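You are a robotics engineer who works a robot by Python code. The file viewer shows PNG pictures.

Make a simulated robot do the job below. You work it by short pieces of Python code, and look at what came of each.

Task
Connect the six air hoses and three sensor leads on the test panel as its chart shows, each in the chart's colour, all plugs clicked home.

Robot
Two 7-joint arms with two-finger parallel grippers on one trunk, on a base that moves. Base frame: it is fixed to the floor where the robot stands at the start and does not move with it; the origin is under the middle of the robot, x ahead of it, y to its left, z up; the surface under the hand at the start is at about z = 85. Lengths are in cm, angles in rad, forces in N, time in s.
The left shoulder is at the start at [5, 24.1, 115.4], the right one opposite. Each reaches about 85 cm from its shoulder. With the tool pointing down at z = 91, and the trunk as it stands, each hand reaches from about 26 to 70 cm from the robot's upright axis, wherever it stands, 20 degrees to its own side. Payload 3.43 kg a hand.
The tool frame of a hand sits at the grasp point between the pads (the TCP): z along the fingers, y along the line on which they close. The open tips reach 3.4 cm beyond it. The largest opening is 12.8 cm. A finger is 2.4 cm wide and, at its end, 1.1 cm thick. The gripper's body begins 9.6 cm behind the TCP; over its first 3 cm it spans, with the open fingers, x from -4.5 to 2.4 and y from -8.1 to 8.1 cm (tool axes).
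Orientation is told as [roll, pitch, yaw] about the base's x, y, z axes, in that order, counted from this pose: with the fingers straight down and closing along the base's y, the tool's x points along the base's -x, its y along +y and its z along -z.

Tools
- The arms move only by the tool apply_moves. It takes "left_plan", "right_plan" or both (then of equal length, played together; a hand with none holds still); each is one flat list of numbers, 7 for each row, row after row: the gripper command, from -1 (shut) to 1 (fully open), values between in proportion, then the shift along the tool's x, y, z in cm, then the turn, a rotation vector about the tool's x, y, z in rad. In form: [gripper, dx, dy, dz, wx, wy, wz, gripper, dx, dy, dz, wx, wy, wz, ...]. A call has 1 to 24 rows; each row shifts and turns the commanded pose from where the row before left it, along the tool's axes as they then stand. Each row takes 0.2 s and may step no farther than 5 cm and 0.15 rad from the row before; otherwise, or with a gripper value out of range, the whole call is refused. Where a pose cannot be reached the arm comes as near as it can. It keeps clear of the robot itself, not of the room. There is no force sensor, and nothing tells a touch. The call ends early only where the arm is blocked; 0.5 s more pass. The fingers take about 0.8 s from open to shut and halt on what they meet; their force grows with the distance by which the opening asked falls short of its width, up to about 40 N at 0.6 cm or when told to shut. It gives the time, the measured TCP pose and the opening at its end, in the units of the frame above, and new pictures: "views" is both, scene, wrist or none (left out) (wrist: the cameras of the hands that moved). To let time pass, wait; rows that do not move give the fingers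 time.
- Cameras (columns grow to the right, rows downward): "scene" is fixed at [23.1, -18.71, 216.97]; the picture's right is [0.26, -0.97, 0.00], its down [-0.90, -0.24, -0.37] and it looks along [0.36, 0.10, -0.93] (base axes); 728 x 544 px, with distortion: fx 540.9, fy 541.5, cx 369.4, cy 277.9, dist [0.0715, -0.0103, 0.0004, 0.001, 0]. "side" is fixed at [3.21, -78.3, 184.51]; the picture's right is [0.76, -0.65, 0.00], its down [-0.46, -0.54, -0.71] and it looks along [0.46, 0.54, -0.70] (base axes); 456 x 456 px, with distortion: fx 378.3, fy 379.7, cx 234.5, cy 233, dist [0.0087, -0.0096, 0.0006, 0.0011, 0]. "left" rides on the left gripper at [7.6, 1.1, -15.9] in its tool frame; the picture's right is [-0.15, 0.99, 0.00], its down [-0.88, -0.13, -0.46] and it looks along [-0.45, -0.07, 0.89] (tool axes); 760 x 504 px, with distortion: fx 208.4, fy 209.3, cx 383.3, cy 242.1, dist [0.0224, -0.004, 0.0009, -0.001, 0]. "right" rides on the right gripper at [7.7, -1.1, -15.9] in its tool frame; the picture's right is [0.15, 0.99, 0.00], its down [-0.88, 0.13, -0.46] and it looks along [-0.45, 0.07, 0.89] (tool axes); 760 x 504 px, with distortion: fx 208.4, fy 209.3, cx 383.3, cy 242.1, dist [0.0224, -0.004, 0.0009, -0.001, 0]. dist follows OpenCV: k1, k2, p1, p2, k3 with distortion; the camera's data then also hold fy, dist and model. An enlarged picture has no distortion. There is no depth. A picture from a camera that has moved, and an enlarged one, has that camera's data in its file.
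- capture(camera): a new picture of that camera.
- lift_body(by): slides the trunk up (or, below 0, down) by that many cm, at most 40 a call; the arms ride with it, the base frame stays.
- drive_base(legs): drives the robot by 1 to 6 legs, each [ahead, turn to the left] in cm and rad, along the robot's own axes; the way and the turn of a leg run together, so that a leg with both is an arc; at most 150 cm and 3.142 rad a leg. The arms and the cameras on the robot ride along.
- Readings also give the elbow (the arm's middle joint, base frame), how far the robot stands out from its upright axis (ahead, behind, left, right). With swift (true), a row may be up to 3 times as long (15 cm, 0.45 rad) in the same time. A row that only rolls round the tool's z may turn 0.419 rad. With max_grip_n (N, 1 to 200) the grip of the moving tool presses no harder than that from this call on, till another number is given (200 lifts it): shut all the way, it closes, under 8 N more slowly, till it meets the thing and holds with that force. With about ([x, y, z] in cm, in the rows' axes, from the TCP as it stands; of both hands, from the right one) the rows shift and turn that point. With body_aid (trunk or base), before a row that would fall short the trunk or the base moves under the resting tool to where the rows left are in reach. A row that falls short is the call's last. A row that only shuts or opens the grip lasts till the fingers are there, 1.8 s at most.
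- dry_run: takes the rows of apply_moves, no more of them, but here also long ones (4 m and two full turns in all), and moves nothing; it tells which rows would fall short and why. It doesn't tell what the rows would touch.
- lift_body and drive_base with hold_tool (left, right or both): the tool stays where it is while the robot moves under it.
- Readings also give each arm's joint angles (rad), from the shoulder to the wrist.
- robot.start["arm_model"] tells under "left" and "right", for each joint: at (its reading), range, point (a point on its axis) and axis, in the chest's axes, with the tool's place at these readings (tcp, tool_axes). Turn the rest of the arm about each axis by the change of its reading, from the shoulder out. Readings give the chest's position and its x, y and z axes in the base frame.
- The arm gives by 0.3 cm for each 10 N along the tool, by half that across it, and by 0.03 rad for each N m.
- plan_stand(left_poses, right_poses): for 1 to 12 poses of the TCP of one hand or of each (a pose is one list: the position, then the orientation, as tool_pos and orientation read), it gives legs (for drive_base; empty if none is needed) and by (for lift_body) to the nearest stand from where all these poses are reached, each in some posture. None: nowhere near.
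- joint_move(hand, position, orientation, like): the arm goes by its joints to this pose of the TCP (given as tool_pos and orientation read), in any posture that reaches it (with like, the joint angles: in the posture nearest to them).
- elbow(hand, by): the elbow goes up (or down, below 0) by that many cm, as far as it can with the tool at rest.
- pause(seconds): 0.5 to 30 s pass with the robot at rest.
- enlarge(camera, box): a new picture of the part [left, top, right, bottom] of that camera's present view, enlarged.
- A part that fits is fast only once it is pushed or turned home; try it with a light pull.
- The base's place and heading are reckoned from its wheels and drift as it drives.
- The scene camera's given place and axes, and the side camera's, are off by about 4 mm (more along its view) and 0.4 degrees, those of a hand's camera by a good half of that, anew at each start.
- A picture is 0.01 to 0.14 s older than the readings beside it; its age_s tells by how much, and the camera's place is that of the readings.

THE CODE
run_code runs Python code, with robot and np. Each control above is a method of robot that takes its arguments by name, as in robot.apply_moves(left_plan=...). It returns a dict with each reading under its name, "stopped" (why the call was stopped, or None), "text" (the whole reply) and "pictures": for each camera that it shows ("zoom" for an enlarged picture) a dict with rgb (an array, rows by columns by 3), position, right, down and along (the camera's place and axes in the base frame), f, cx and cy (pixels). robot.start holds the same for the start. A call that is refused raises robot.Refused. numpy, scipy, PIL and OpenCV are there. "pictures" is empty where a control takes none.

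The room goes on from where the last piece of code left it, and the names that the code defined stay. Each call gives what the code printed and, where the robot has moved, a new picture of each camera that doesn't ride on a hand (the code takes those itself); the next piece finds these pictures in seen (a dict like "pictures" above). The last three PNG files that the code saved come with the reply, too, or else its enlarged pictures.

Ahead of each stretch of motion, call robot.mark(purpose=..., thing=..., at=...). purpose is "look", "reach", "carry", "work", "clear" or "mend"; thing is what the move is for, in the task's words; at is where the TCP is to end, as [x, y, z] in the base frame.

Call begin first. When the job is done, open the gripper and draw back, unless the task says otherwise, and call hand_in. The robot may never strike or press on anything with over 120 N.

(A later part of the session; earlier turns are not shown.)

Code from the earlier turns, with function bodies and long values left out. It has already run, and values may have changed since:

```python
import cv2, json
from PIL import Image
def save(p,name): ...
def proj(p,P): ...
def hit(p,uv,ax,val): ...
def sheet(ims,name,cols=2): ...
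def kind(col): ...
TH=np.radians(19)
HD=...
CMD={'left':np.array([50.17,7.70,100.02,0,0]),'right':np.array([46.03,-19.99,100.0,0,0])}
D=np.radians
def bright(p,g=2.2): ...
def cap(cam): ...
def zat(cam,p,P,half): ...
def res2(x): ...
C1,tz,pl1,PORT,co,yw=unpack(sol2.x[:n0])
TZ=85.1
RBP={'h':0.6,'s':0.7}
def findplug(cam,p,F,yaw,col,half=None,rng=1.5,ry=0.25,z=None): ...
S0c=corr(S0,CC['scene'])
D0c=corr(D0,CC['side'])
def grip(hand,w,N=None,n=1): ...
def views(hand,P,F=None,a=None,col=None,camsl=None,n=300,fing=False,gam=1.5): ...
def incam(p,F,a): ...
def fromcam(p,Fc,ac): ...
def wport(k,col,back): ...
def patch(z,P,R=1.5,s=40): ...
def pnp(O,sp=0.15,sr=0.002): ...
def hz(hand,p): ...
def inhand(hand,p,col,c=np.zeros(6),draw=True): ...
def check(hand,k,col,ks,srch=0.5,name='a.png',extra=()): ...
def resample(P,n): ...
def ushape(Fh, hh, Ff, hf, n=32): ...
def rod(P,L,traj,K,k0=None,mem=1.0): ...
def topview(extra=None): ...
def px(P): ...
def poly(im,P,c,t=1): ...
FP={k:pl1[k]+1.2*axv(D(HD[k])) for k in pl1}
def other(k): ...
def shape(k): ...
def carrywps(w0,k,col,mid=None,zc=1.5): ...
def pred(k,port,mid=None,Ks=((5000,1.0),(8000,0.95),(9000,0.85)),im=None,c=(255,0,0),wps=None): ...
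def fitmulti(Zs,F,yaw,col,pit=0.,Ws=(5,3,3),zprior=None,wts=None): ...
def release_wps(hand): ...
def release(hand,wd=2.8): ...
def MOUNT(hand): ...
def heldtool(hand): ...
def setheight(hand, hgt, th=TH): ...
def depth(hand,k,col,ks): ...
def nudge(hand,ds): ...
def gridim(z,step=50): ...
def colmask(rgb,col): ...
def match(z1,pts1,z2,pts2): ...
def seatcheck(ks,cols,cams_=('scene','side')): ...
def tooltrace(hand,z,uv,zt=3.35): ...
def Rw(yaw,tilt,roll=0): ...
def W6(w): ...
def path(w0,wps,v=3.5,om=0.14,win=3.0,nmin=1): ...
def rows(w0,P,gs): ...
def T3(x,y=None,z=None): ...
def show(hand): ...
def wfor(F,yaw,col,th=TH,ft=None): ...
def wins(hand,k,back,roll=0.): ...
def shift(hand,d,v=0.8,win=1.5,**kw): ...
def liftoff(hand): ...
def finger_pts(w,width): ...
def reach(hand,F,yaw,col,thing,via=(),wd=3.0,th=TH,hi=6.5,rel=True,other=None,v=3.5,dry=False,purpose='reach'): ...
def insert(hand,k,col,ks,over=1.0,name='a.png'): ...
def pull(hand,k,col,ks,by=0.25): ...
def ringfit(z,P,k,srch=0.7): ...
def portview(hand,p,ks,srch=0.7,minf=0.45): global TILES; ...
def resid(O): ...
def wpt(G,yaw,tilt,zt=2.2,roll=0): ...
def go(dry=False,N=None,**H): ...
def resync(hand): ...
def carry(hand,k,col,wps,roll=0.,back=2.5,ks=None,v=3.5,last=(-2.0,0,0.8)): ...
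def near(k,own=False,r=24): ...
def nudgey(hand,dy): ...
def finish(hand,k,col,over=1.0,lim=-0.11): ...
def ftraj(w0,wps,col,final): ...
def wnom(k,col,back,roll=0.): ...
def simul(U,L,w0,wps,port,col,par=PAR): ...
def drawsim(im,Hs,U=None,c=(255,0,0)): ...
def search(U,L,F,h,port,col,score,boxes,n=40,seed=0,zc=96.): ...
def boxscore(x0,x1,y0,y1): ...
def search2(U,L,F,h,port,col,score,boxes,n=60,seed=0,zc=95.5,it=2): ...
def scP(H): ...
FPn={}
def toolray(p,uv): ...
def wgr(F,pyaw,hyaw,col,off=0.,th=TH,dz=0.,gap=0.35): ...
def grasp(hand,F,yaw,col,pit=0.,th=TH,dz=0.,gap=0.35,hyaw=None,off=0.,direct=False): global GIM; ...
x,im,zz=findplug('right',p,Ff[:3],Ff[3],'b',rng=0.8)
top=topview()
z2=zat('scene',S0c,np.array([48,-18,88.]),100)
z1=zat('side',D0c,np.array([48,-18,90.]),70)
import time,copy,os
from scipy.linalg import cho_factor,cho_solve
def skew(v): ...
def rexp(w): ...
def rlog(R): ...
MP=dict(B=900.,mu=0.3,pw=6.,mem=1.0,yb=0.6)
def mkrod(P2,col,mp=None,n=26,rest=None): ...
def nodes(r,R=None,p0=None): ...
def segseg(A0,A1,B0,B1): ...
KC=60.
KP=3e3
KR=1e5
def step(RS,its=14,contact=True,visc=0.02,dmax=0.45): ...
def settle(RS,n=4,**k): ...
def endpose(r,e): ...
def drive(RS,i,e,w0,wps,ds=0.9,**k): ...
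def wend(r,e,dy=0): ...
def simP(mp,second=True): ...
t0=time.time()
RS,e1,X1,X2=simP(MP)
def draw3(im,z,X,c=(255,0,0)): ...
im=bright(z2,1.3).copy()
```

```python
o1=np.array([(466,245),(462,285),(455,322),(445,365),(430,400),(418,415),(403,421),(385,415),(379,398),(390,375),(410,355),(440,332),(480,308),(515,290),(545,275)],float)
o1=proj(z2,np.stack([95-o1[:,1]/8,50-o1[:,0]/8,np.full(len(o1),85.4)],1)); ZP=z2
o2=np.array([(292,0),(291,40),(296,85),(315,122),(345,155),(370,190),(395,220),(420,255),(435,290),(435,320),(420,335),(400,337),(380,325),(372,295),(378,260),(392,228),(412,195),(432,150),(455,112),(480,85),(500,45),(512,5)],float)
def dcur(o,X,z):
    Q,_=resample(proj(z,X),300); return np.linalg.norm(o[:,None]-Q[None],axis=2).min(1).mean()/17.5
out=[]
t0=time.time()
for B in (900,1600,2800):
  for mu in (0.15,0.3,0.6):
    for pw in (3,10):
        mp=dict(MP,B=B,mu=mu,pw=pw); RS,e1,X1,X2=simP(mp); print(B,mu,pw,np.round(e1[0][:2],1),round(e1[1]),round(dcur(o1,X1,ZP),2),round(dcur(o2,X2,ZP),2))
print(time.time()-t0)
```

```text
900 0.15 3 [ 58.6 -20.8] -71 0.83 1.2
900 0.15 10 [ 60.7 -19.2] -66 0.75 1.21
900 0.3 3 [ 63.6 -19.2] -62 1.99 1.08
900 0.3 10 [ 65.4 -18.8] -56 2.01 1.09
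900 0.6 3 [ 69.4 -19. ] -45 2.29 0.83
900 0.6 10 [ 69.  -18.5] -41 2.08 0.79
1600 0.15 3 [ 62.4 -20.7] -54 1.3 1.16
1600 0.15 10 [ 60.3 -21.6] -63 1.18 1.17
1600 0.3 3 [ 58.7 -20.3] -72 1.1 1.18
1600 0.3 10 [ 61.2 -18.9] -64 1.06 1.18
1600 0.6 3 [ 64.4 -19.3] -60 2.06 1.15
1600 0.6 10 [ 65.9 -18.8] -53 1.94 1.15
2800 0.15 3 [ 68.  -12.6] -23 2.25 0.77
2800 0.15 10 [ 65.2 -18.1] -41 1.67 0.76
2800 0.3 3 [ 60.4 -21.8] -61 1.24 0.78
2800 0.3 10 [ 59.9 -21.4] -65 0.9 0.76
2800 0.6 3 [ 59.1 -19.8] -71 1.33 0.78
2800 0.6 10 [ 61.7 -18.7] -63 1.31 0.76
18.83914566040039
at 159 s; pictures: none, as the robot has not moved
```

```python
yC=np.array([(90,317),(122,308),(140,301),(180,289),(220,274),(260,257),(300,241),(340,224),(380,213),(420,203),(455,194),(480,192),(503,197),(516,213),(518,235),(508,255),(485,269),(450,279),(410,286),(370,288),(335,291),(295,301),(250,303),(205,310),(170,319),(140,329),(120,334),(88,342)],float)
YC=np.array([hit(ZP,uv,2,85.35 if 1<i<len(yC)-2 else 85.8) for i,uv in enumerate(yC)]); print('yellow L',resample(YC[:,:2],50)[1],YC[0],YC[-1],'blue model L',shape('bP2')[1])
zr=zat('side',D0c,np.array([52,-45,85.]),85); zs=zat('scene',S0c,np.array([52,-47,85.]),150)
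Image.fromarray(gridim(zr)).save('a.png'); Image.fromarray(gridim(zs)).save('b.png')
pr=cap('right'); im=bright(pr,1.2).copy()
for B,c in ((900,(255,0,0)),(2800,(0,200,0)),(6000,(255,0,255))):
    RS,e1,X1,X2=simP(dict(MP,B=B,mu=B/7000)); draw3(im,pr,X2[(proj(pr,X2)[:,1]>-80)][:0] if False else X2,c); print(B,np.round(X2[::2],1).tolist())
Image.fromarray(im).save('c.png')
```

```text
yellow L 61.98846311885795 [41.07 -1.28 85.8 ] [39.49 -1.62 85.8 ] blue model L 61.11865954960419
900 [[68.0, -9.0, 91.5], [62.6, -9.4, 91.1], [58.7, -11.8, 90.4], [56.0, -15.4, 90.0], [53.9, -19.4, 89.8], [52.0, -23.5, 89.1], [49.1, -25.5, 86.7], [49.2, -21.9, 85.3], [52.5, -20.9, 88.0], [55.2, -21.2, 91.6], [57.4, -21.8, 95.6], [59.7, -22.3, 99.5], [62.7, -22.7, 102.9], [67.9, -22.8, 104.1]]
2800 [[68.0, -9.0, 91.5], [62.5, -9.5, 91.4], [58.6, -11.7, 91.6], [55.5, -15.1, 91.9], [53.0, -18.8, 92.1], [50.3, -22.5, 91.3], [47.2, -24.2, 89.0], [47.2, -20.7, 87.3], [50.6, -19.6, 89.8], [53.7, -20.1, 93.2], [56.3, -21.0, 96.8], [59.1, -21.9, 100.3], [62.6, -22.6, 103.1], [67.9, -22.8, 104.0]]
6000 [[68.0, -9.0, 91.5], [62.5, -9.4, 91.4], [58.4, -11.4, 91.5], [54.9, -14.3, 91.6], [51.6, -17.5, 91.7], [48.1, -20.3, 91.6], [43.8, -21.1, 91.8], [42.9, -17.8, 93.9], [46.8, -17.3, 95.9], [50.8, -18.4, 97.8], [54.5, -20.0, 99.9], [58.3, -21.5, 101.9], [62.4, -22.5, 103.5], [67.9, -22.8, 104.0]]
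at 159 s; pictures: a.png, b.png, c.png
```

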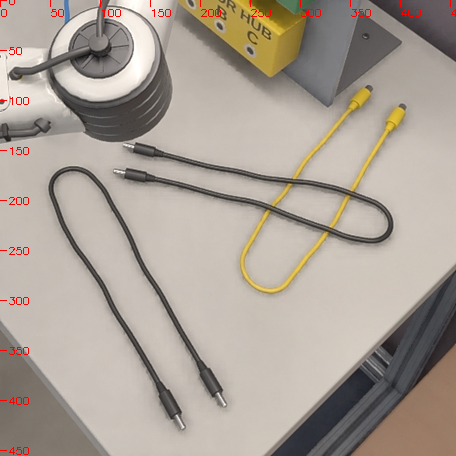

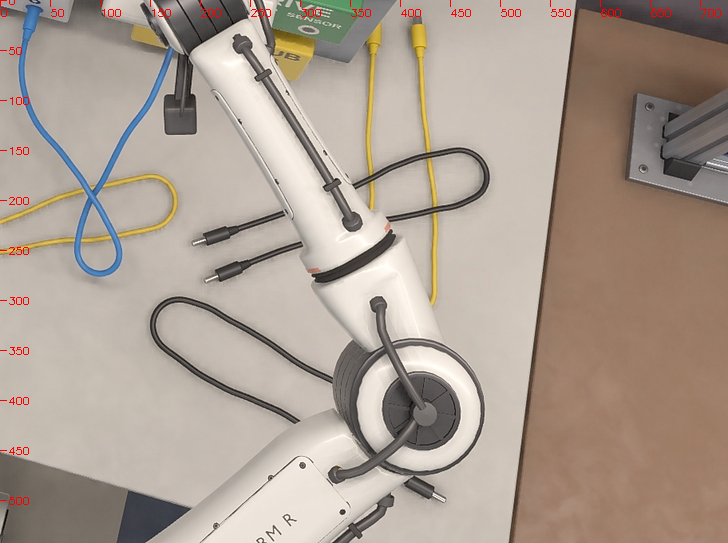

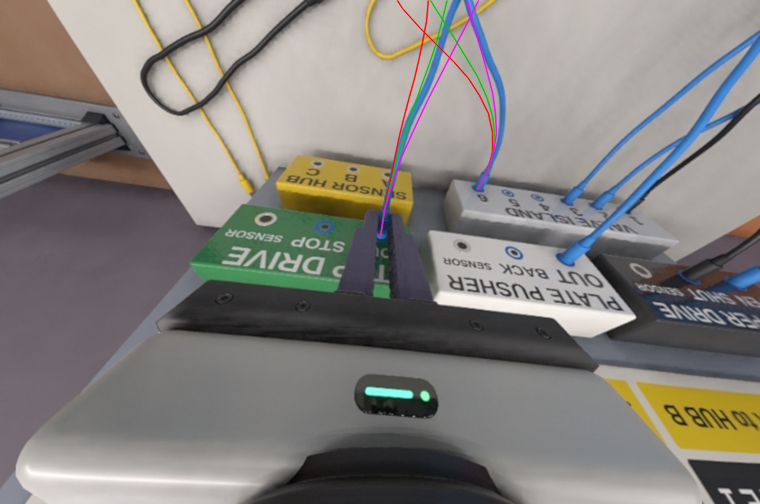

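```python
o3=np.array([(386,200),(393,165),(405,125),(422,85),(440,45),(458,5),(482,182),(497,150),(502,115),(497,80),(483,40),(470,5)],float)
for B in (2800,3500,4200,5000):
    for mem in (1.0,0.9):
        mp=dict(MP,B=B,mu=B/7000,mem=mem); RS,e1,X1,X2=simP(mp); print(B,mem,np.round(e1[0][:2],1),round(e1[1]),round(dcur(o1,X1,ZP),2),round(dcur(o2,X2,ZP),2),round(dcur(o3,X2,pr)*17.5,1),'apex',np.round(X2[np.argmin(X2[:,0])],1),round(X2[:,2].min(),1))
def tr2(z,uv,zp): return np.array([hit(z,q,2,85.4 if 1<i<len(uv)-2 else zp) for i,q in enumerate(np.array(uv,float))])[:,:2]
KRs=tr2(zr,[(135,148),(152,152),(165,155),(200,164),(235,173),(270,179),(305,181),(335,187),(362,199),(383,212),(390,227),(380,239),(360,239),(330,232),(295,219),(260,207),(225,198),(190,189),(158,180),(144,177),(126,173)],85.7)
KNs=tr2(zr,[(215,392),(206,372),(201,360),(187,333),(168,300),(150,268),(134,245),(121,218),(106,190),(92,174),(74,169),(57,174),(52,190),(61,220),(76,250),(100,283),(116,312),(137,346),(160,385),(166,394),(177,416)],85.7)
YRs=tr2(zr,[(394,109),(392,121),(388,128),(375,153),(360,180),(346,205),(326,234),(305,258),(288,281),(272,290),(254,286),(244,270),(246,250),(262,220),(285,190),(308,160),(330,135),(350,110),(356,103),(367,91)],85.8)
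for n_,S_ in (('kR',KRs),('kN',KNs),('yR',YRs)): print(n_,resample(S_,50)[1],S_[0],S_[-1])
for k in ('kR1','kR2','kN1','kN2','yR1','yR2'):
    x,im,zz=findplug('side',D0c,FP[k],D(HD[k]),k[0],rng=0.8); print('   ',k,FP[k],HD[k]); FPn[k]=x
```

```text
2800 1.0 [ 58.9 -21. ] -70 0.57 0.77 8.5 apex [ 46.4 -22.7  87.6] 87.3
2800 0.9 [ 61.5 -18.5] -65 0.76 0.73 8.3 apex [ 46.4 -22.4  87.4] 87.2
3500 1.0 [ 58.8 -21.1] -70 0.58 0.42 6.0 apex [ 45.2 -21.9  89. ] 88.7
3500 0.9 [ 61.5 -18.5] -65 0.75 0.45 6.4 apex [ 45.3 -21.5  88.8] 88.6
4200 1.0 [ 58.8 -21.2] -70 0.58 0.34 6.0 apex [ 43.2 -21.   91. ] 90.1
4200 0.9 [ 61.5 -18.5] -66 0.75 0.37 6.6 apex [ 43.  -20.9  91.1] 89.5
5000 1.0 [ 58.7 -21.2] -70 0.58 0.5 5.6 apex [ 42.8 -20.3  91.9] 90.9
5000 0.9 [ 61.6 -18.5] -65 0.73 0.54 6.1 apex [ 42.6 -20.2  91.9] 90.3
kR 61.24236479812277 [ 51.06 -30.94] [ 48.02 -32.76]
kN 61.52259877696819 [ 38.12 -56.44] [ 33.78 -55.68]
yR 62.36102191115226 [ 78.27 -46.97] [ 77.96 -43.19]
side plug [ 51.08 -30.8   85.7 ] 123.0 res 0.04
    kR1 [ 51.1  -30.77  85.72] 122.5
side plug [ 47.94 -32.7   85.7 ] 126.5 res 0.05
    kR2 [ 47.94 -32.68  85.72] 126.2
side plug [ 38.22 -56.67  85.7 ] -103.6 res 0.06
    kN1 [ 38.23 -56.7   85.72] -103.3
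side plug [ 33.75 -55.58  85.7 ] -103.5 res 0.06
    kN2 [ 33.77 -55.6   85.72] -103.3
side plug [ 78.49 -47.59  85.8 ] 12.8 res 0.17
    yR1 [ 78.47 -47.62  85.87] 12
side plug [ 77.65 -43.18  85.8 ] 6.8 res 0.17
    yR2 [ 77.61 -43.2   85.87] 7
at 159 s; pictures: 989_zoom.png, 990_zoom.png, 991_zoom.png
```

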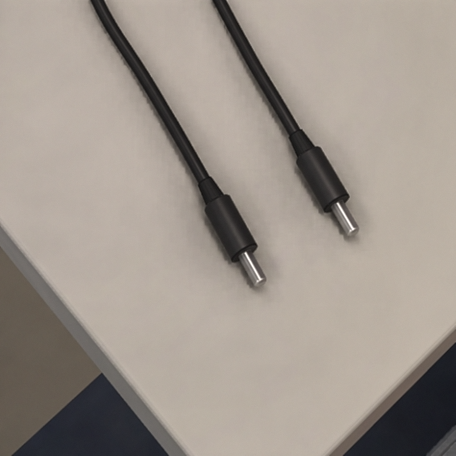

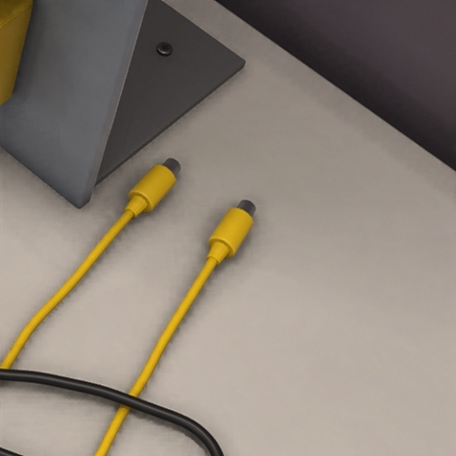

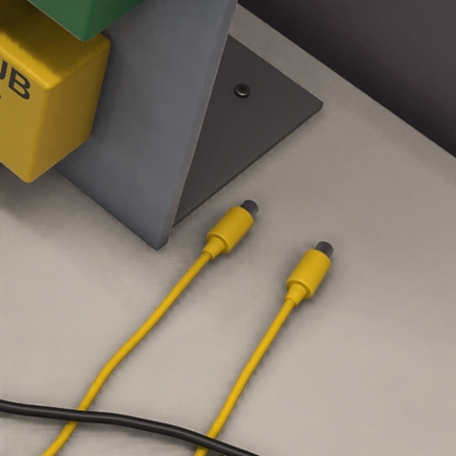

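```python
MP=dict(B=4000.,mu=0.56,pw=6.,mem=0.96,yb=0.6)
WB=simP(MP)[0][0]
def connect(col,k0,k1,mp=None,first=None):
    y0,y1=PORT[k0][1],PORT[k1][1]; m=(y0+y1)/2; s=np.sign(y0-y1); U,L=ushape([62,m+2.2*s],0,[62,m-2.2*s],0); RS=[mkrod(U,col,mp)]; settle(RS,2)
    for e,k in ((0,k0),(1,k1)):
        w0=wend(RS[0],e); drive(RS,0,e,w0,[w0+T3(0,0,3),wnom(k,col,0)])
    return RS[0]
WO=connect('b','V2','OUT')
W0=dict(bP=WB,bO=WO,kR=mkrod(KRs,'k'),kN=mkrod(KNs,'k'),yC=mkrod(YC[:,:2],'y'),yR=mkrod(YRs,'y'))
W0['kR']['p0'][2]+=0.6
for k in('kN','yC','yR'): settle([W0[k]],2)
settle([W0['kR'],W0['yR']],4)
COLS=dict(b=(0,80,255),k=(0,0,0),y=(220,170,0))
def canvas(s=6):
    im=np.full((int(72*s),int(98*s),3),235,np.uint8); f=lambda P:np.round(np.stack([(28-np.asarray(P)[...,1])*s,(94-np.asarray(P)[...,0])*s],-1)).astype(np.int32)
    cv2.polylines(im,[f([[27.4,46],[27.4,-64],[90.7,-64],[90.7,46]])],False,(120,120,120),1); cv2.polylines(im,[f([[73.3,24.3],[73.3,-41.5],[88,-41.3]])],False,(60,60,60),2); cv2.polylines(im,[f([[68,20],[68,-37]])],False,(150,150,150),1)
    for v in range(-60,21,10): cv2.putText(im,str(v),tuple(f([25,v+1])),0,0.35,(255,0,0),1); cv2.line(im,tuple(f([27.4,v])),tuple(f([28.4,v])),(255,0,0),1)
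    for v in range(30,91,10): cv2.putText(im,str(v),tuple(f([v,27])),0,0.35,(255,0,0),1)
    return im,f
def plan_im(rods,hist=None,i=0,title='',s=6):
    im,f=canvas(s)
    if hist:
        for h in hist[::max(len(hist)//7,1)]: cv2.polylines(im,[f(h[i])],False,(170,210,170),1,cv2.LINE_AA)
    segs=[]
    for r in rods:
        X=nodes(r)
        for j in range(len(X)-1): segs.append(((X[j,2]+X[j+1,2])/2,X[j],X[j+1],r['col'],j in(0,len(X)-2)))
    for z,a,b,c,pl in sorted(segs,key=lambda t:t[0]):
        if z>86.6: m=0.15*(b-a); cv2.line(im,tuple(f(a+m)),tuple(f(b-m)),(255,255,255),7)
        cv2.line(im,tuple(f(a)),tuple(f(b)),COLS[c],6 if pl else 1 if z<86.6 else 2 if z<95 else 3,cv2.LINE_AA)
    cv2.putText(im,title,(30,14),0,0.45,(200,0,0),1); return im
def trial(W,names,e,wps,w0=None,ds=0.9,**k):
    W=dict(W); RS=[copy.deepcopy(W[n]) for n in names]; w0=wend(RS[0],e) if w0 is None else w0
    h=drive(RS,0,e,w0,[w0+T3(0,0,3)]+[W6(w) for w in wps],ds=ds,**k); W.update(dict(zip(names,RS))); return W,h
def V(x,y,z,yaw,roll=0,tilt=19): return np.array([x,y,z,D(yaw),D(tilt),D(roll)])
def toport(k,col,roll=0,last=(-2,0,0.8)): pre=wnom(k,col,2.5,D(roll)); return [pre+T3(*last),pre,wnom(k,col,0,D(roll))]
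def rep(W,n,e,h): F,a,p=endpose(W[n],1-e); return '%s free (%.0f,%.0f,%.1f) h%.0f p%.0f minx %.0f'%(n,F[0],F[1],F[2],a,p,min(q[0][:,0].min() for q in h))
ims=[]; t0=time.time()
for e in (0,1):
    for via in ([V(56,-31,100,60)],[V(60,-28,103,90)],[V(50,-22,98,100),V(56,-24,105,40)]):
        W,h=trial(W0,['kR','bP'],e,via+toport('STOP','k')); s=rep(W,'kR',e,h); print(s); ims.append(plan_im(W.values(),h,0,s))
print(time.time()-t0); sheet(ims,'a.png',3)
```

```text
kR free (44,-9,85.5) h105 p-3 minx 43
kR free (39,-13,85.5) h121 p-3 minx 39
kR free (34,-16,85.5) h135 p-3 minx 34
kR free (71,-21,85.5) h33 p-1 minx 39
kR free (68,-16,85.5) h52 p-2 minx 40
kR free (64,-13,85.5) h65 p-2 minx 40
8.384346008300781
at 159 s; pictures: a.png
```

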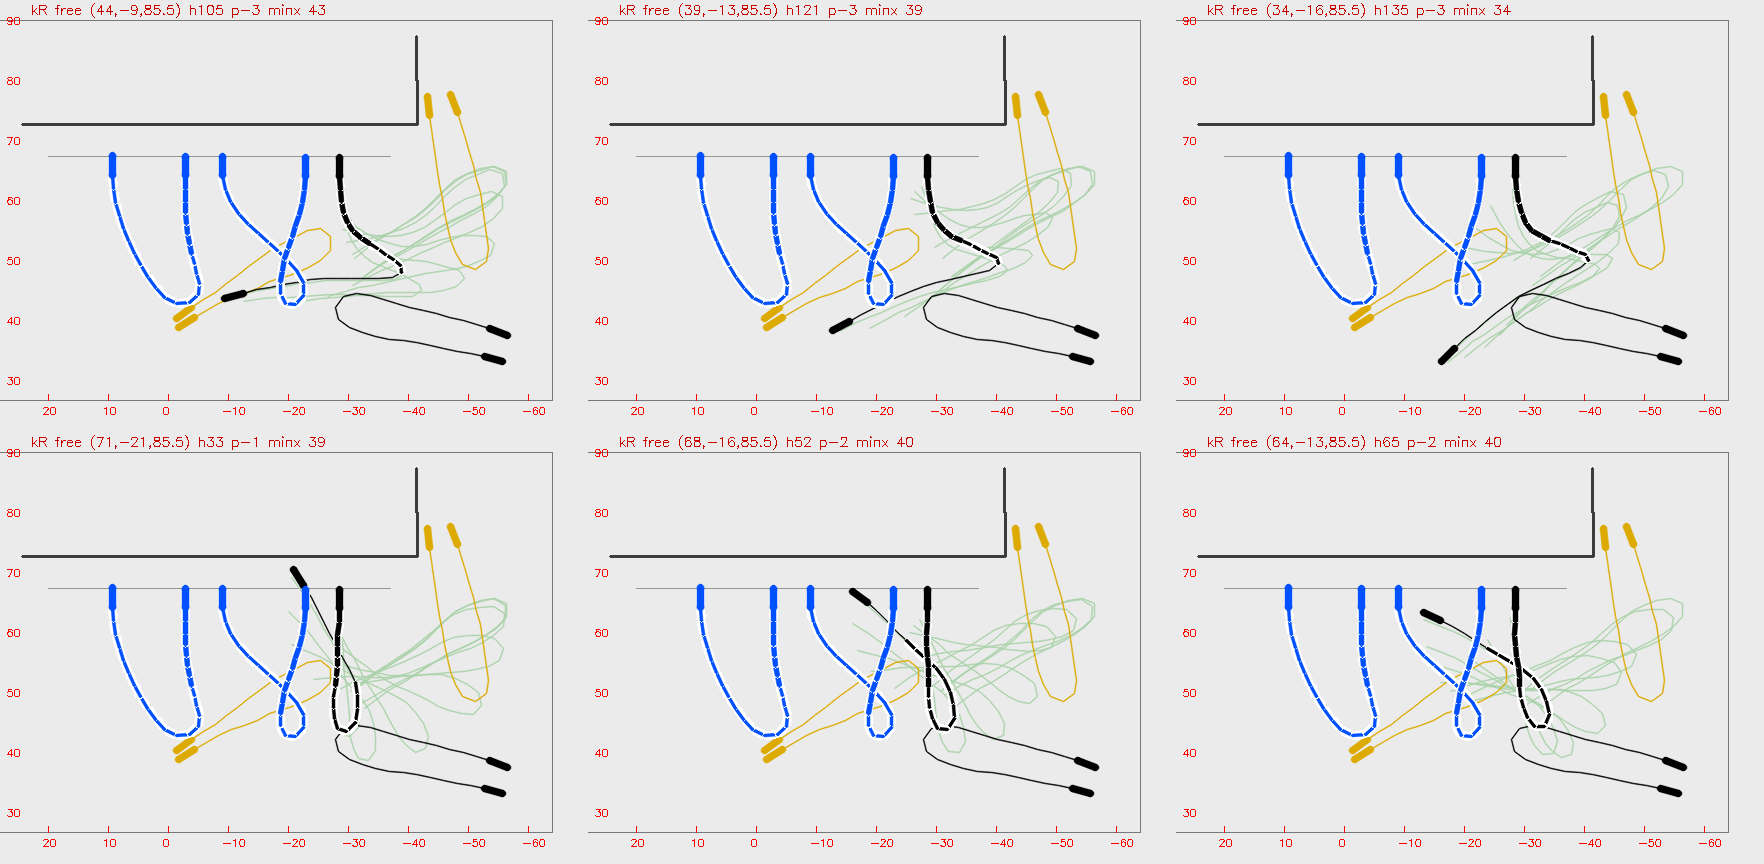

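```python
def dense(X,ds=0.5):
    s=np.r_[0,np.cumsum(np.linalg.norm(np.diff(X,axis=0),axis=1))]; t=np.arange(0,s[-1],ds); return np.stack([np.interp(t,s,X[:,j]) for j in range(3)],1)
def boxd(P,lo,hi):
    q=np.maximum(np.array(lo)-P,P-np.array(hi)); return np.linalg.norm(np.maximum(q,0),axis=1)+np.minimum(q.max(1),0)
def handd(w,P,g=2.8,hand='right',parts=False):
    T=(P-w[:3])@Rw(*w[3:]); A=T.copy(); A[:,1]=np.abs(A[:,1]); sy=-1.1 if hand=='right' else 1.1
    d=dict(tip=boxd(A,[-1.2,g/2,1.6],[1.2,g/2+1.1,3.4]),fin=boxd(A,[-1.25,g/2,-3],[1.25,g/2+1.9,1.6]),root=boxd(A,[-1.4,g/2-0.2,-9.6],[1.4,g/2+2.6,-3]),hous=boxd(T,[-4.5,-6.4,-18],[2.5,6.4,-9.6]),wrist=np.maximum(np.hypot(T[:,0],T[:,1])-4.8,np.maximum(T[:,2]+18,-36-T[:,2])),cam=boxd(T,[2.5,sy-1.7,-20],[10.3,sy+1.7,-15.5]))
    return {k:round(float(v.min()),1) for k,v in d.items()} if parts else min(v.min() for v in d.values())
gy,gz=np.meshgrid(np.arange(-41.5,24.4,0.7),np.arange(85.5,138,0.9)); gy=gy.ravel();gz=gz.ravel()
blk=((gz>89.5)&(gz<97.2)&(((gy>-12)&(gy<17))|((gy>-36)&(gy<-19))))|((gz>101.8)&(gz<110.2)&(gy>-37.5)&(gy<21))
PANEL=np.vstack([np.stack([np.where(blk,68,73.3),gy,gz],1),np.stack([gy[blk]*0+70.5,gy[blk],gz[blk]],1),np.array([[74.3,-41.5,z] for z in np.arange(85.5,138,0.8)]),np.array([[x,-39.5,z] for x in (76,78.3) for z in np.arange(85.5,138,0.8)])])
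OUTLEG=dense(np.array([(68,-2.8,104.07),(64.4,-2.8,104),(61,-2.5,103.6),(55,-0.8,101.5),(51,0.6,99.5),(47,2.2,97),(43,4,94.5),(41,7,92.5),(43,10.5,90),(50,12,89.5),(58,10.5,91),(68,9.4,91.5)]))
LEFTC=np.vstack([OUTLEG,dense(np.array([(68,4.8,91.5),(60,5,91.3),(52,6,90.5),(45,9,90),(41,14,91),(45,18,94),(55,19,101),(68,17.2,104)])),dense(np.array([(68,11.5,104),(60,11.5,102.5),(50,10,94),(44,11,87),(46,14,86),(56,13,90),(68,14,91.5)]))])
def others(W,skip=()): return np.vstack([LEFTC]+[dense(nodes(r)) for k,r in W.items() if k not in skip and k!='bO'])
def graspclear(W,n,e,g=2.8,parts=False):
    r=W[n]; w=wend(r,e); own=dense(nodes(r)); own=own[16:] if e==0 else own[:-16]; P=np.vstack([others(W,[n]),own])
    if parts: return handd(w,P,g,parts=True),handd(w,PANEL,g)
    return min(handd(w+T3(0,0,z),P,g)-0.3 for z in (0,2,4,6.5)),min(handd(w+T3(0,0,z),PANEL,g) for z in (0,3))
def pathclear(w0,wps,P,g=1.2):
    return min(handd(w,P,g) for w in path(w0,wps,1.8,0.08,4))
W0.pop('bO',None)
ims=[]; t0=time.time()
def tov4(k='V4',roll=35): pre=wnom(k,'k',2.5,D(roll)); return [pre+T3(-1.5,-4,3),pre+T3(-0.8,-1,0.4),pre,wnom(k,'k',0,D(roll))]
for e in (0,1):
    for via in ([V(50,-22,102,110),V(54,-12,103,60,10)],[V(38,-22,97,130),V(42,-10,101,60,10)],[V(50,-26,112,100),V(50,-12,112,40,10)]):
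        W,h=trial(W0,['kR','bP'],e,via+tov4()); s=rep(W,'kR',e,h)+' cl %.1f %.1f'%graspclear(W,'kR',1-e); print(s); ims.append(plan_im(W.values(),h,0,s))
print(time.time()-t0); sheet(ims,'a.png',3)
for k,rolls in (('V4',(-15,25,30,35,40)),('V5',(0,10,15,20))):
    for ro in rolls: print(k,ro,handd(wnom(k,'k',0,D(ro)),others(W0),1.2,parts=True),handd(wnom(k,'k',0,D(ro)),PANEL,1.2))
```

```text
kR free (24,-14,85.6) h-179 p1 minx 24 cl 5.1 23.7
kR free (22,-3,85.6) h168 p2 minx 17 cl 5.1 26.1
kR free (22,-2,85.6) h164 p2 minx 22 cl 5.1 25.8
kR free (69,-5,85.6) h9 p2 minx 38 cl -3.4 -0.3
kR free (65,-15,85.6) h-24 p2 minx 28 cl -0.4 2.3
kR free (65,-15,85.6) h-22 p2 minx 31 cl -0.4 2.0
19.958276987075806
V4 -15 {'tip': 2.7, 'fin': 2.0, 'root': 2.5, 'hous': 0.6, 'wrist': 6.4, 'cam': 6.2} 0.3610455282422091
V4 25 {'tip': 2.9, 'fin': 3.6, 'root': -0.1, 'hous': -0.4, 'wrist': 8.0, 'cam': 6.0} 0.4116939441939738
V4 30 {'tip': 2.9, 'fin': 3.8, 'root': 0.4, 'hous': -0.1, 'wrist': 8.3, 'cam': 6.6} 0.3949993781296352
V4 35 {'tip': 3.0, 'fin': 4.1, 'root': 1.4, 'hous': 0.2, 'wrist': 7.4, 'cam': 7.4} 0.34645544318258426
V4 40 {'tip': 3.1, 'fin': 4.3, 'root': 2.4, 'hous': 0.6, 'wrist': 5.5, 'cam': 7.9} 0.32576404977399515
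V5 0 {'tip': 2.9, 'fin': 2.5, 'root': -0.2, 'hous': -0.4, 'wrist': 8.0, 'cam': 5.8} 0.351783699714284
V5 10 {'tip': 2.8, 'fin': 2.1, 'root': 0.6, 'hous': 0.1, 'wrist': 8.5, 'cam': 7.0} 0.36520896629051225
V5 15 {'tip': 2.8, 'fin': 2.0, 'root': 1.6, 'hous': 0.5, 'wrist': 8.9, 'cam': 7.8} 0.3863412224922023
V5 20 {'tip': 2.7, 'fin': 1.9, 'root': 2.6, 'hous': 0.9, 'wrist': 8.3, 'cam': 8.7} 0.4164505193932314
at 159 s; pictures: a.png
```

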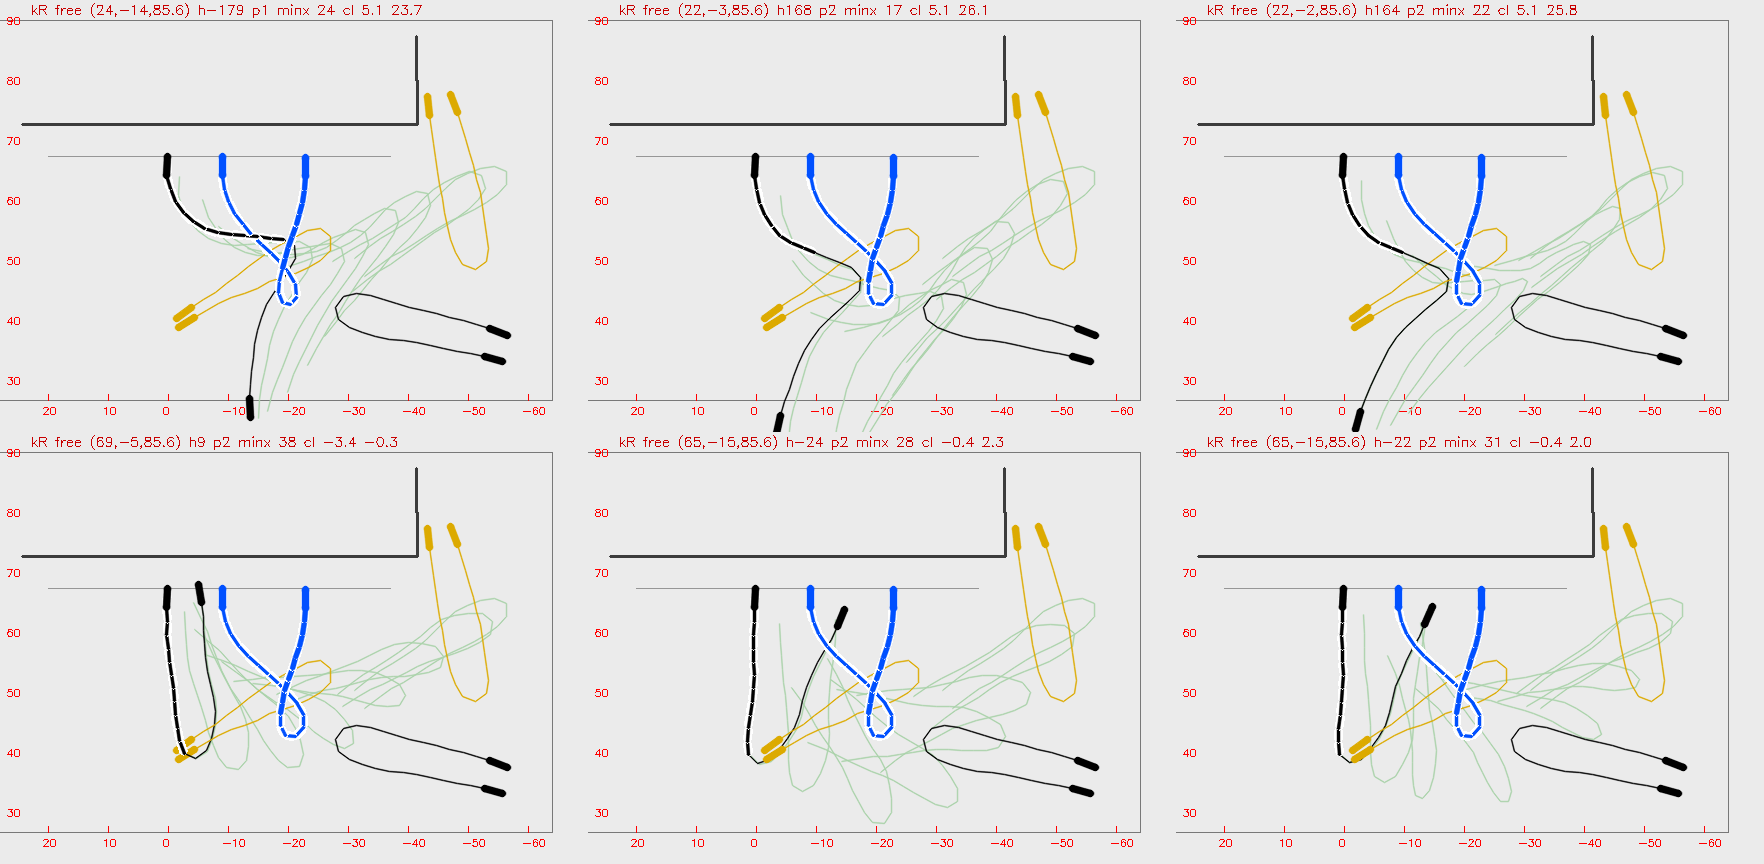

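```python
ims=[]; t0=time.time()
W1,h=trial(W0,['kR','bP','yC','kN','yR'],0,[V(59,-30,103,88)]+toport('STOP','k'),ds=0.7); s=rep(W1,'kR',0,h)+' cl %.1f %.1f'%graspclear(W1,'kR',1); print(s,time.time()-t0,graspclear(W1,'kR',1,parts=True)); ims.append(plan_im(W1.values(),h,0,s))
def tov4(k='V4',roll=38): pre=wnom(k,'k',2.5,D(roll)); return [pre+T3(-3,-1.5,1.5),pre,wnom(k,'k',0,D(roll))]
W2,h=trial(W1,['kR','bP','yC'],1,[V(47,-9,97,60,10)]+tov4(),ds=0.7); print(time.time()-t0); ims.append(plan_im(W2.values(),h,0,'V4')); print(np.round(nodes(W2['kR']),1).tolist())
for e in (0,1):
    for via in ([V(50,-35,102,-80),V(52,-15,105,-45)],[V(36,-40,97,-100),V(42,-14,100,-70)]):
        W,h=trial(W2,['kN'],e,via+tov4('V5',20)); s=rep(W,'kN',e,h)+' cl %.1f %.1f'%graspclear(W,'kN',1-e); print(s); ims.append(plan_im(W.values(),h,0,s))
sheet(ims,'a.png',3)
```

```text
kR free (42,-11,85.5) h112 p-3 minx 42 cl -0.5 16.1 14.705588817596436 ({'tip': -0.2, 'fin': 1.3, 'root': 2.8, 'hous': 2.4, 'wrist': 5.1, 'cam': 5.0}, np.float64(16.109408957317264))
18.38376808166504
[[67.8, -28.5, 104.1], [64.7, -28.5, 104.0], [62.5, -28.1, 103.4], [60.6, -27.2, 102.4], [59.0, -26.2, 101.2], [57.5, -25.2, 99.8], [56.0, -24.3, 98.2], [54.6, -23.6, 96.6], [53.2, -23.0, 94.9], [51.8, -22.4, 93.2], [50.5, -21.6, 91.5], [49.2, -20.7, 89.9], [47.8, -19.9, 88.3], [46.9, -18.3, 87.0], [47.3, -16.1, 86.8], [48.5, -14.4, 87.5], [49.9, -12.7, 88.2], [51.3, -11.1, 88.9], [52.8, -9.4, 89.6], [54.2, -7.7, 90.1], [55.6, -6.0, 90.5], [57.1, -4.2, 90.8], [58.7, -2.6, 91.1], [60.5, -1.3, 91.3], [62.6, -0.5, 91.6], [64.8, 0.1, 91.7], [68.0, 0.2, 91.6]]
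kN free (43,-35,85.6) h-90 p1 minx 31 cl 5.0 18.2
kN free (35,-27,85.6) h-106 p1 minx 25 cl 3.1 23.6
kN free (52,-21,85.6) h-95 p2 minx 34 cl -0.6 8.8
kN free (47,-18,85.6) h-112 p1 minx 34 cl -0.5 11.0
at 159 s; pictures: a.png
```

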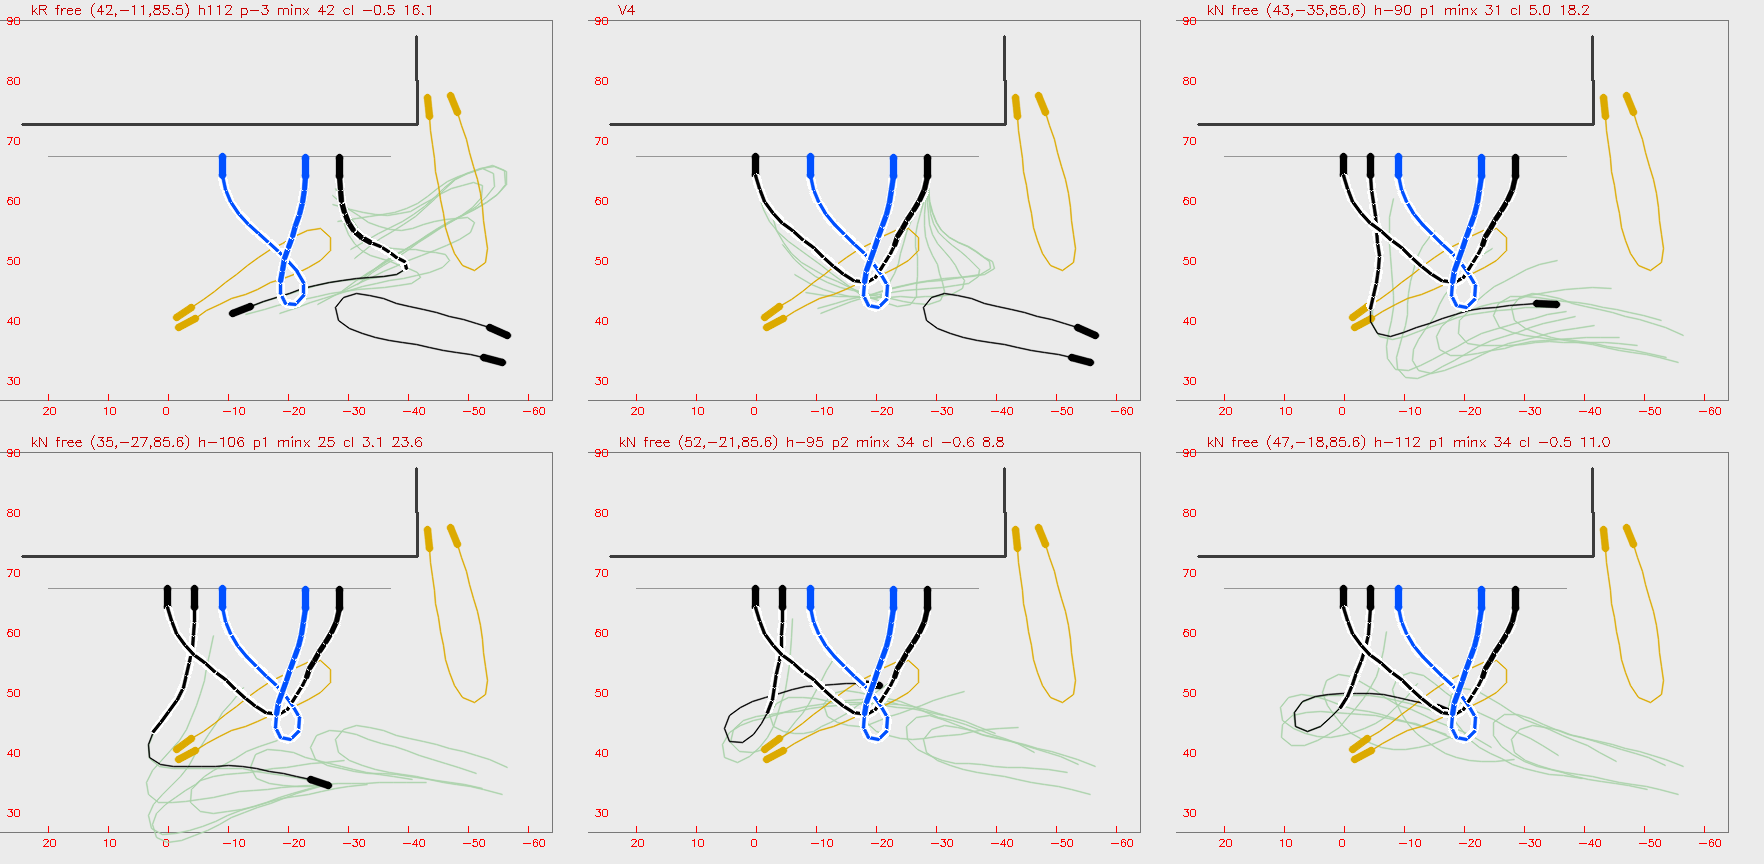

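```python
def variants(r):
    out=[]
    for kb,km in ((1,1),(0.8,1.15),(1.15,0.85)):
        q=copy.deepcopy(r); q['k']*=kb; q['mu']*=km; out.append(q)
    return out
def srch(W,n,e,tail,boxes,score,N=40,seed=0,it=2,hyaw=0,roll=None,show=4,clr=0.8,lift=3,tl=0.2):
    rng=np.random.default_rng(seed); B=np.array(boxes,float); lo=B[:,0::2]; hi=B[:,1::2]; w0=wend(W[n],e,hyaw); P=np.vstack([others(W,[n]),PANEL]); P=P[P[:,2]>86.5]; out=[]
    mk=lambda X:[V(*x) for x in X]+tail
    def ev(X,r=None):
        wps=[w0+T3(0,0,lift)]+mk(X); c=pathclear(w0+T3(0,0,lift),wps[1:-2],P); ln=len(path(w0,wps,3.5,0.148,2))
        if c<clr-1.0: return 50-c,None,None
        Wn,h=trial(dict(W,**{n:r or W[n]}),[n],e,mk(X),w0=w0,ds=1.3,contact=False); return score(Wn,h)+tl*ln+3*max(clr-c,0),Wn,h
    for i in range(N): X=rng.uniform(lo,hi); out.append((ev(X)[0],X))
    for j in range(it):
        out.sort(key=lambda o:o[0])
        for s,X in out[:3]:
            for _ in range(5): Y=np.clip(X+rng.normal(0,0.12,X.shape)*(hi-lo),lo,hi); out.append((ev(Y)[0],Y))
    out.sort(key=lambda o:o[0]); ims=[]; res=[]
    for s,X in out[:show]:
        R_=[ev(X,q) for q in variants(W[n])]; m=np.mean([r[0] for r in R_])
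        if R_[0][1] is None: continue
        print(round(m,1),np.round(X).tolist(),[rep(r[1],n,e,r[2])[8:] for r in R_]); res.append((m,X)); ims.append(plan_im(list(R_[0][1].values())+[r[1][n] for r in R_[1:]],R_[0][2],0,str(np.round(X).astype(int).tolist())))
    return res,ims
def scR(W,h):
    F,a,p=endpose(W['kR'],1); return np.hypot(F[0]-37.5,0.4*(F[1]+13))+max(1.5-graspclear(W,'kR',1)[0],0)
t0=time.time(); res_,ims=srch(W0,'kR',0,toport('STOP','k'),[[48,61,-36,-26,97,114,60,130]],scR); print(time.time()-t0); sheet(ims,'a.png',2)
```

```text
6.9 [[53.0, -27.0, 101.0, 104.0]] ['(38,-13,85.5) h124 p-3 minx 38', '(37,-19,85.5) h132 p-1 minx 37', '(41,-9,85.5) h114 p-4 minx 39']
7.0 [[54.0, -26.0, 101.0, 91.0]] ['(38,-13,85.5) h124 p-3 minx 38', '(37,-19,85.5) h132 p-1 minx 37', '(41,-9,85.5) h114 p-4 minx 39']
6.2 [[50.0, -28.0, 102.0, 99.0]] ['(37,-13,85.5) h125 p-3 minx 37', '(37,-18,85.5) h131 p-1 minx 37', '(40,-10,85.5) h116 p-4 minx 38']
7.2 [[55.0, -26.0, 101.0, 100.0]] ['(38,-14,85.5) h124 p-3 minx 37', '(37,-19,85.5) h133 p-1 minx 37', '(41,-9,85.5) h114 p-4 minx 39']
83.48517417907715
at 159 s; pictures: a.png
```

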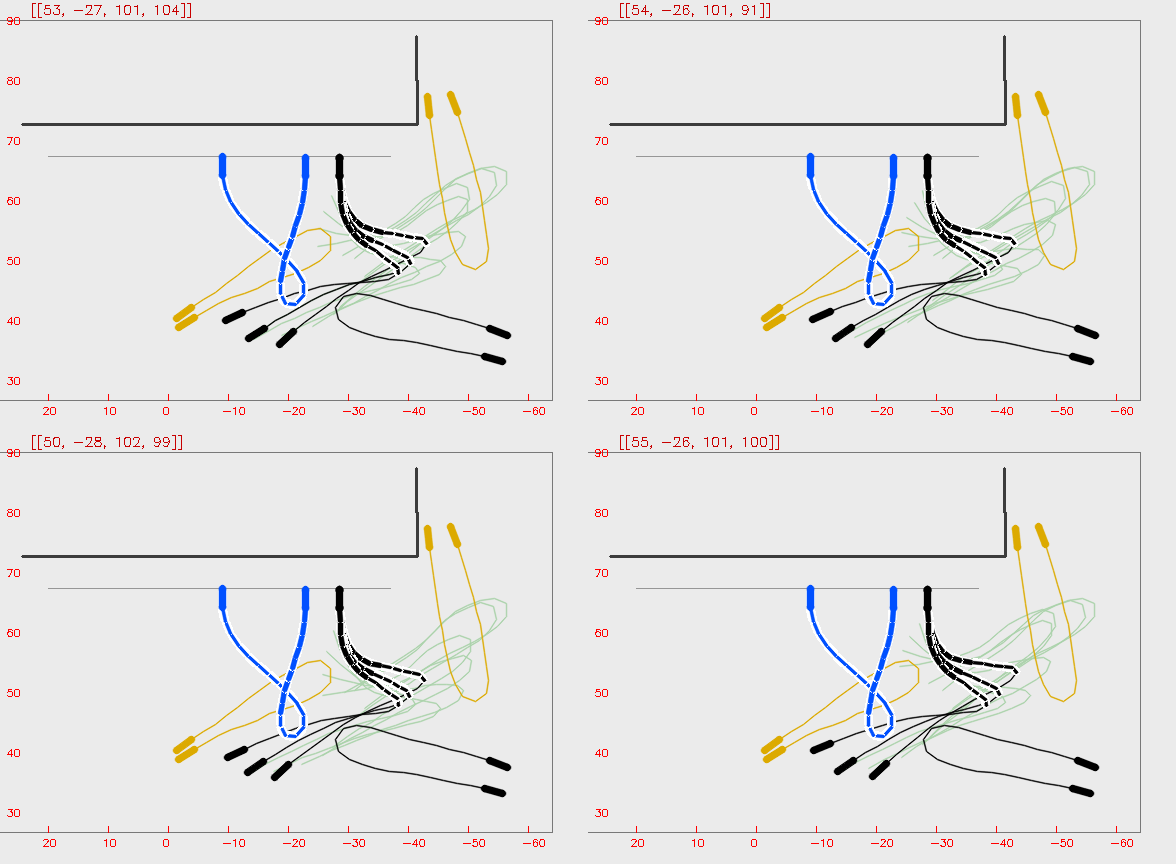

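```python
x0=FPn['kR1']; via=[V(56,-30,107,45),V(53,-33,99,100)]
PP=reach('right',x0[:3],x0[3],'k','black hose plug (for STOP)',via=via,wd=2.8,hi=5.5,dry=True)['right']
P_=np.vstack([others(W0),PANEL]); print([round(handd(w,P_),1) for w in PP])
reach('right',x0[:3],x0[3],'k','black hose plug (for STOP)',via=via,wd=2.8,hi=5.5)
p=cap('right'); x,im,zz=findplug('right',p,x0[:3],x0[3],'k',rng=0.8); Image.fromarray(im).save('a.png'); save(p,'b.png')
```

```text
rows 20 every row is in reach
[np.float64(1.0), np.float64(1.7), np.float64(2.5), np.float64(2.8), np.float64(2.8), np.float64(3.2), np.float64(4.1), np.float64(5.3), np.float64(6.2), np.float64(6.9), np.float64(7.6), np.float64(7.9), np.float64(7.9), np.float64(8.0), np.float64(7.5), np.float64(6.8), np.float64(6.1), np.float64(4.5), np.float64(3.4), np.float64(3.0)]
right cmd [ 64.98 -22.76 107.1 ] [-0.23 18.9   0.  ] err [0.09 0.02 0.05] [-0.006, -0.003, -0.002] w 2.83 q [ 1.84  0.7  -1.56  1.5   1.52 -1.54  0.8 ] elb [35.69, -42.61, 122.99] t 159.7
right cmd [ 52.49 -32.98  92.04] [122.97  19.     0.  ] err [-0.02 -0.    0.02] [-0.007, -0.001, 0.006] w 2.83 q [ 1.48  1.06 -1.5   1.5   1.85 -1.6  -1.71] elb [28.69, -50.02, 115.18] t 164.1
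right plug [ 51.02 -30.77  85.7 ] 122.7 res 0.17
at 164 s; pictures: scene, side, a.png, b.png
```

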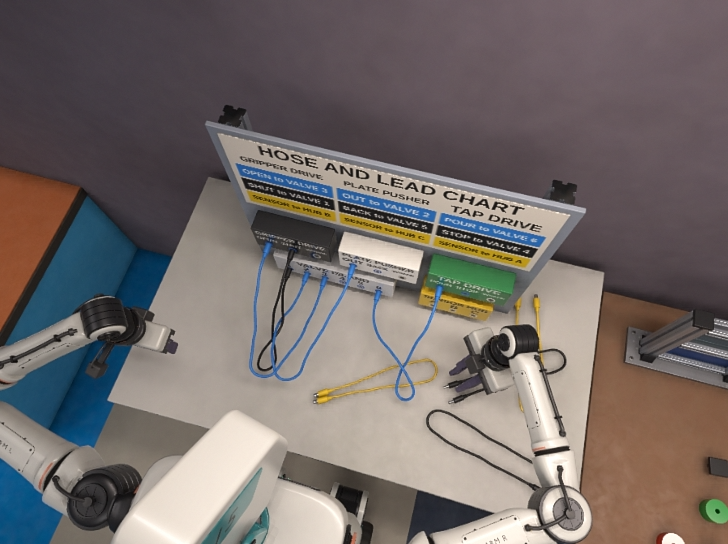

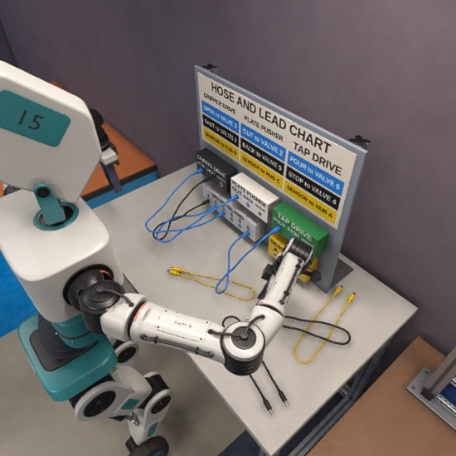

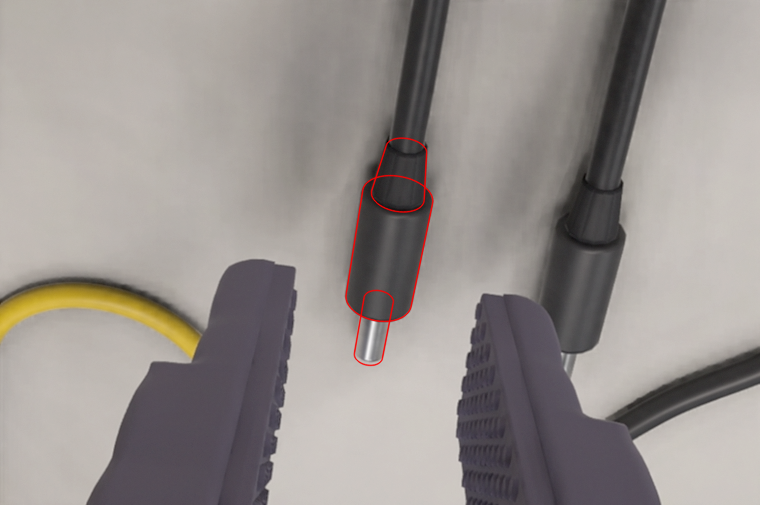

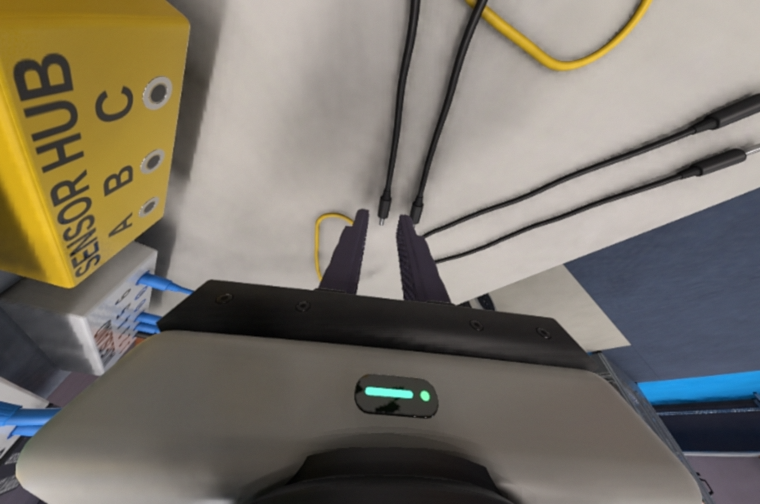

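```python
ZS1=zat('side',D0c,np.array([53,-5,93.]),68); ZC1=zat('scene',S0c,np.array([53,-5,93.]),115)
i1=gridim(ZS1); i2=gridim(ZC1)
for im_,z_ in((i1,ZS1),(i2,ZC1)): draw3(im_,z_,nodes(W0['bP'])); draw3(im_,z_,OUTLEG,(0,200,0))
ims=grasp('right',x[:3],x[3],'k')
F=carry('right','STOP','k',[(CMD['right']+T3(0,0,3),2),V(50.5,-28,101.5,100)])
sheet([cv2.resize(i1,(684,684)),i2],'b.png',2)
```

```text
right cmd [ 52.43 -32.95  88.74] [122.72  19.     0.  ] err [0.04 0.02 0.01] [-0.004, -0.0, 0.007] w 2.83 q [ 1.43  1.05 -1.54  1.49  1.83 -1.52 -1.74] elb [28.63, -49.9, 114.2] t 165.4
at grasp [-0.08 -0.03  0.  ] 0.03736993450291903 0.1259943027903588
in tool [-1.52  0.14  3.76] [-0.95 -0.01  0.32] nominal [-1.46  0.    3.71]
held [-1.51  0.07  3.74]
right cmd [ 52.43 -32.95  88.74] [122.72  19.     0.  ] err [0.03 0.03 0.03] [-0.003, 0.0, -0.001] w 1.13 q [ 1.43  1.06 -1.54  1.49  1.83 -1.52 -1.73] elb [28.91, -50.13, 113.85] t 166.1
rows 21 every row is in reach
right cmd [ 62.71 -28.56 107.13] [-0.23 18.68  0.  ] err [-0.03  0.07  0.05] [-0.005, -0.002, 0.002] w 1.13 q [ 1.85  0.88 -1.54  1.59  1.54 -1.57  0.72] elb [32.28, -46.54, 121.92] t 170.7
used {'BACK': 1.0, 'PS': 1.0, 'POUR': 0.67, 'STOP': 0.58, 'TS': 1.0, 'V6': 0.67, 'A': 0.93, 'B': 0.46, 'C': 1.0} c [-0.06  0.17  0.02] [-0.03  0.04 -0.08]
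plug-port (pnp) [-2.41 -0.05  0.14] axis [ 1. -0.  0.] (stated) [-2.56 -0.02  0.02]
{'BACK': [-0.0, 0.01], 'PS': [0.03, -0.02], 'POUR': [-0.0, 0.02], 'STOP': [0.01, 0.02], 'TS': [-0.0, -0.01], 'V6': [-0.02, 0.04], 'A': [-0.03, -0.01], 'B': [-0.02, -0.02], 'C': [0.02, -0.02]}
at 171 s; pictures: scene, side, a.png, c.png, b.png
```

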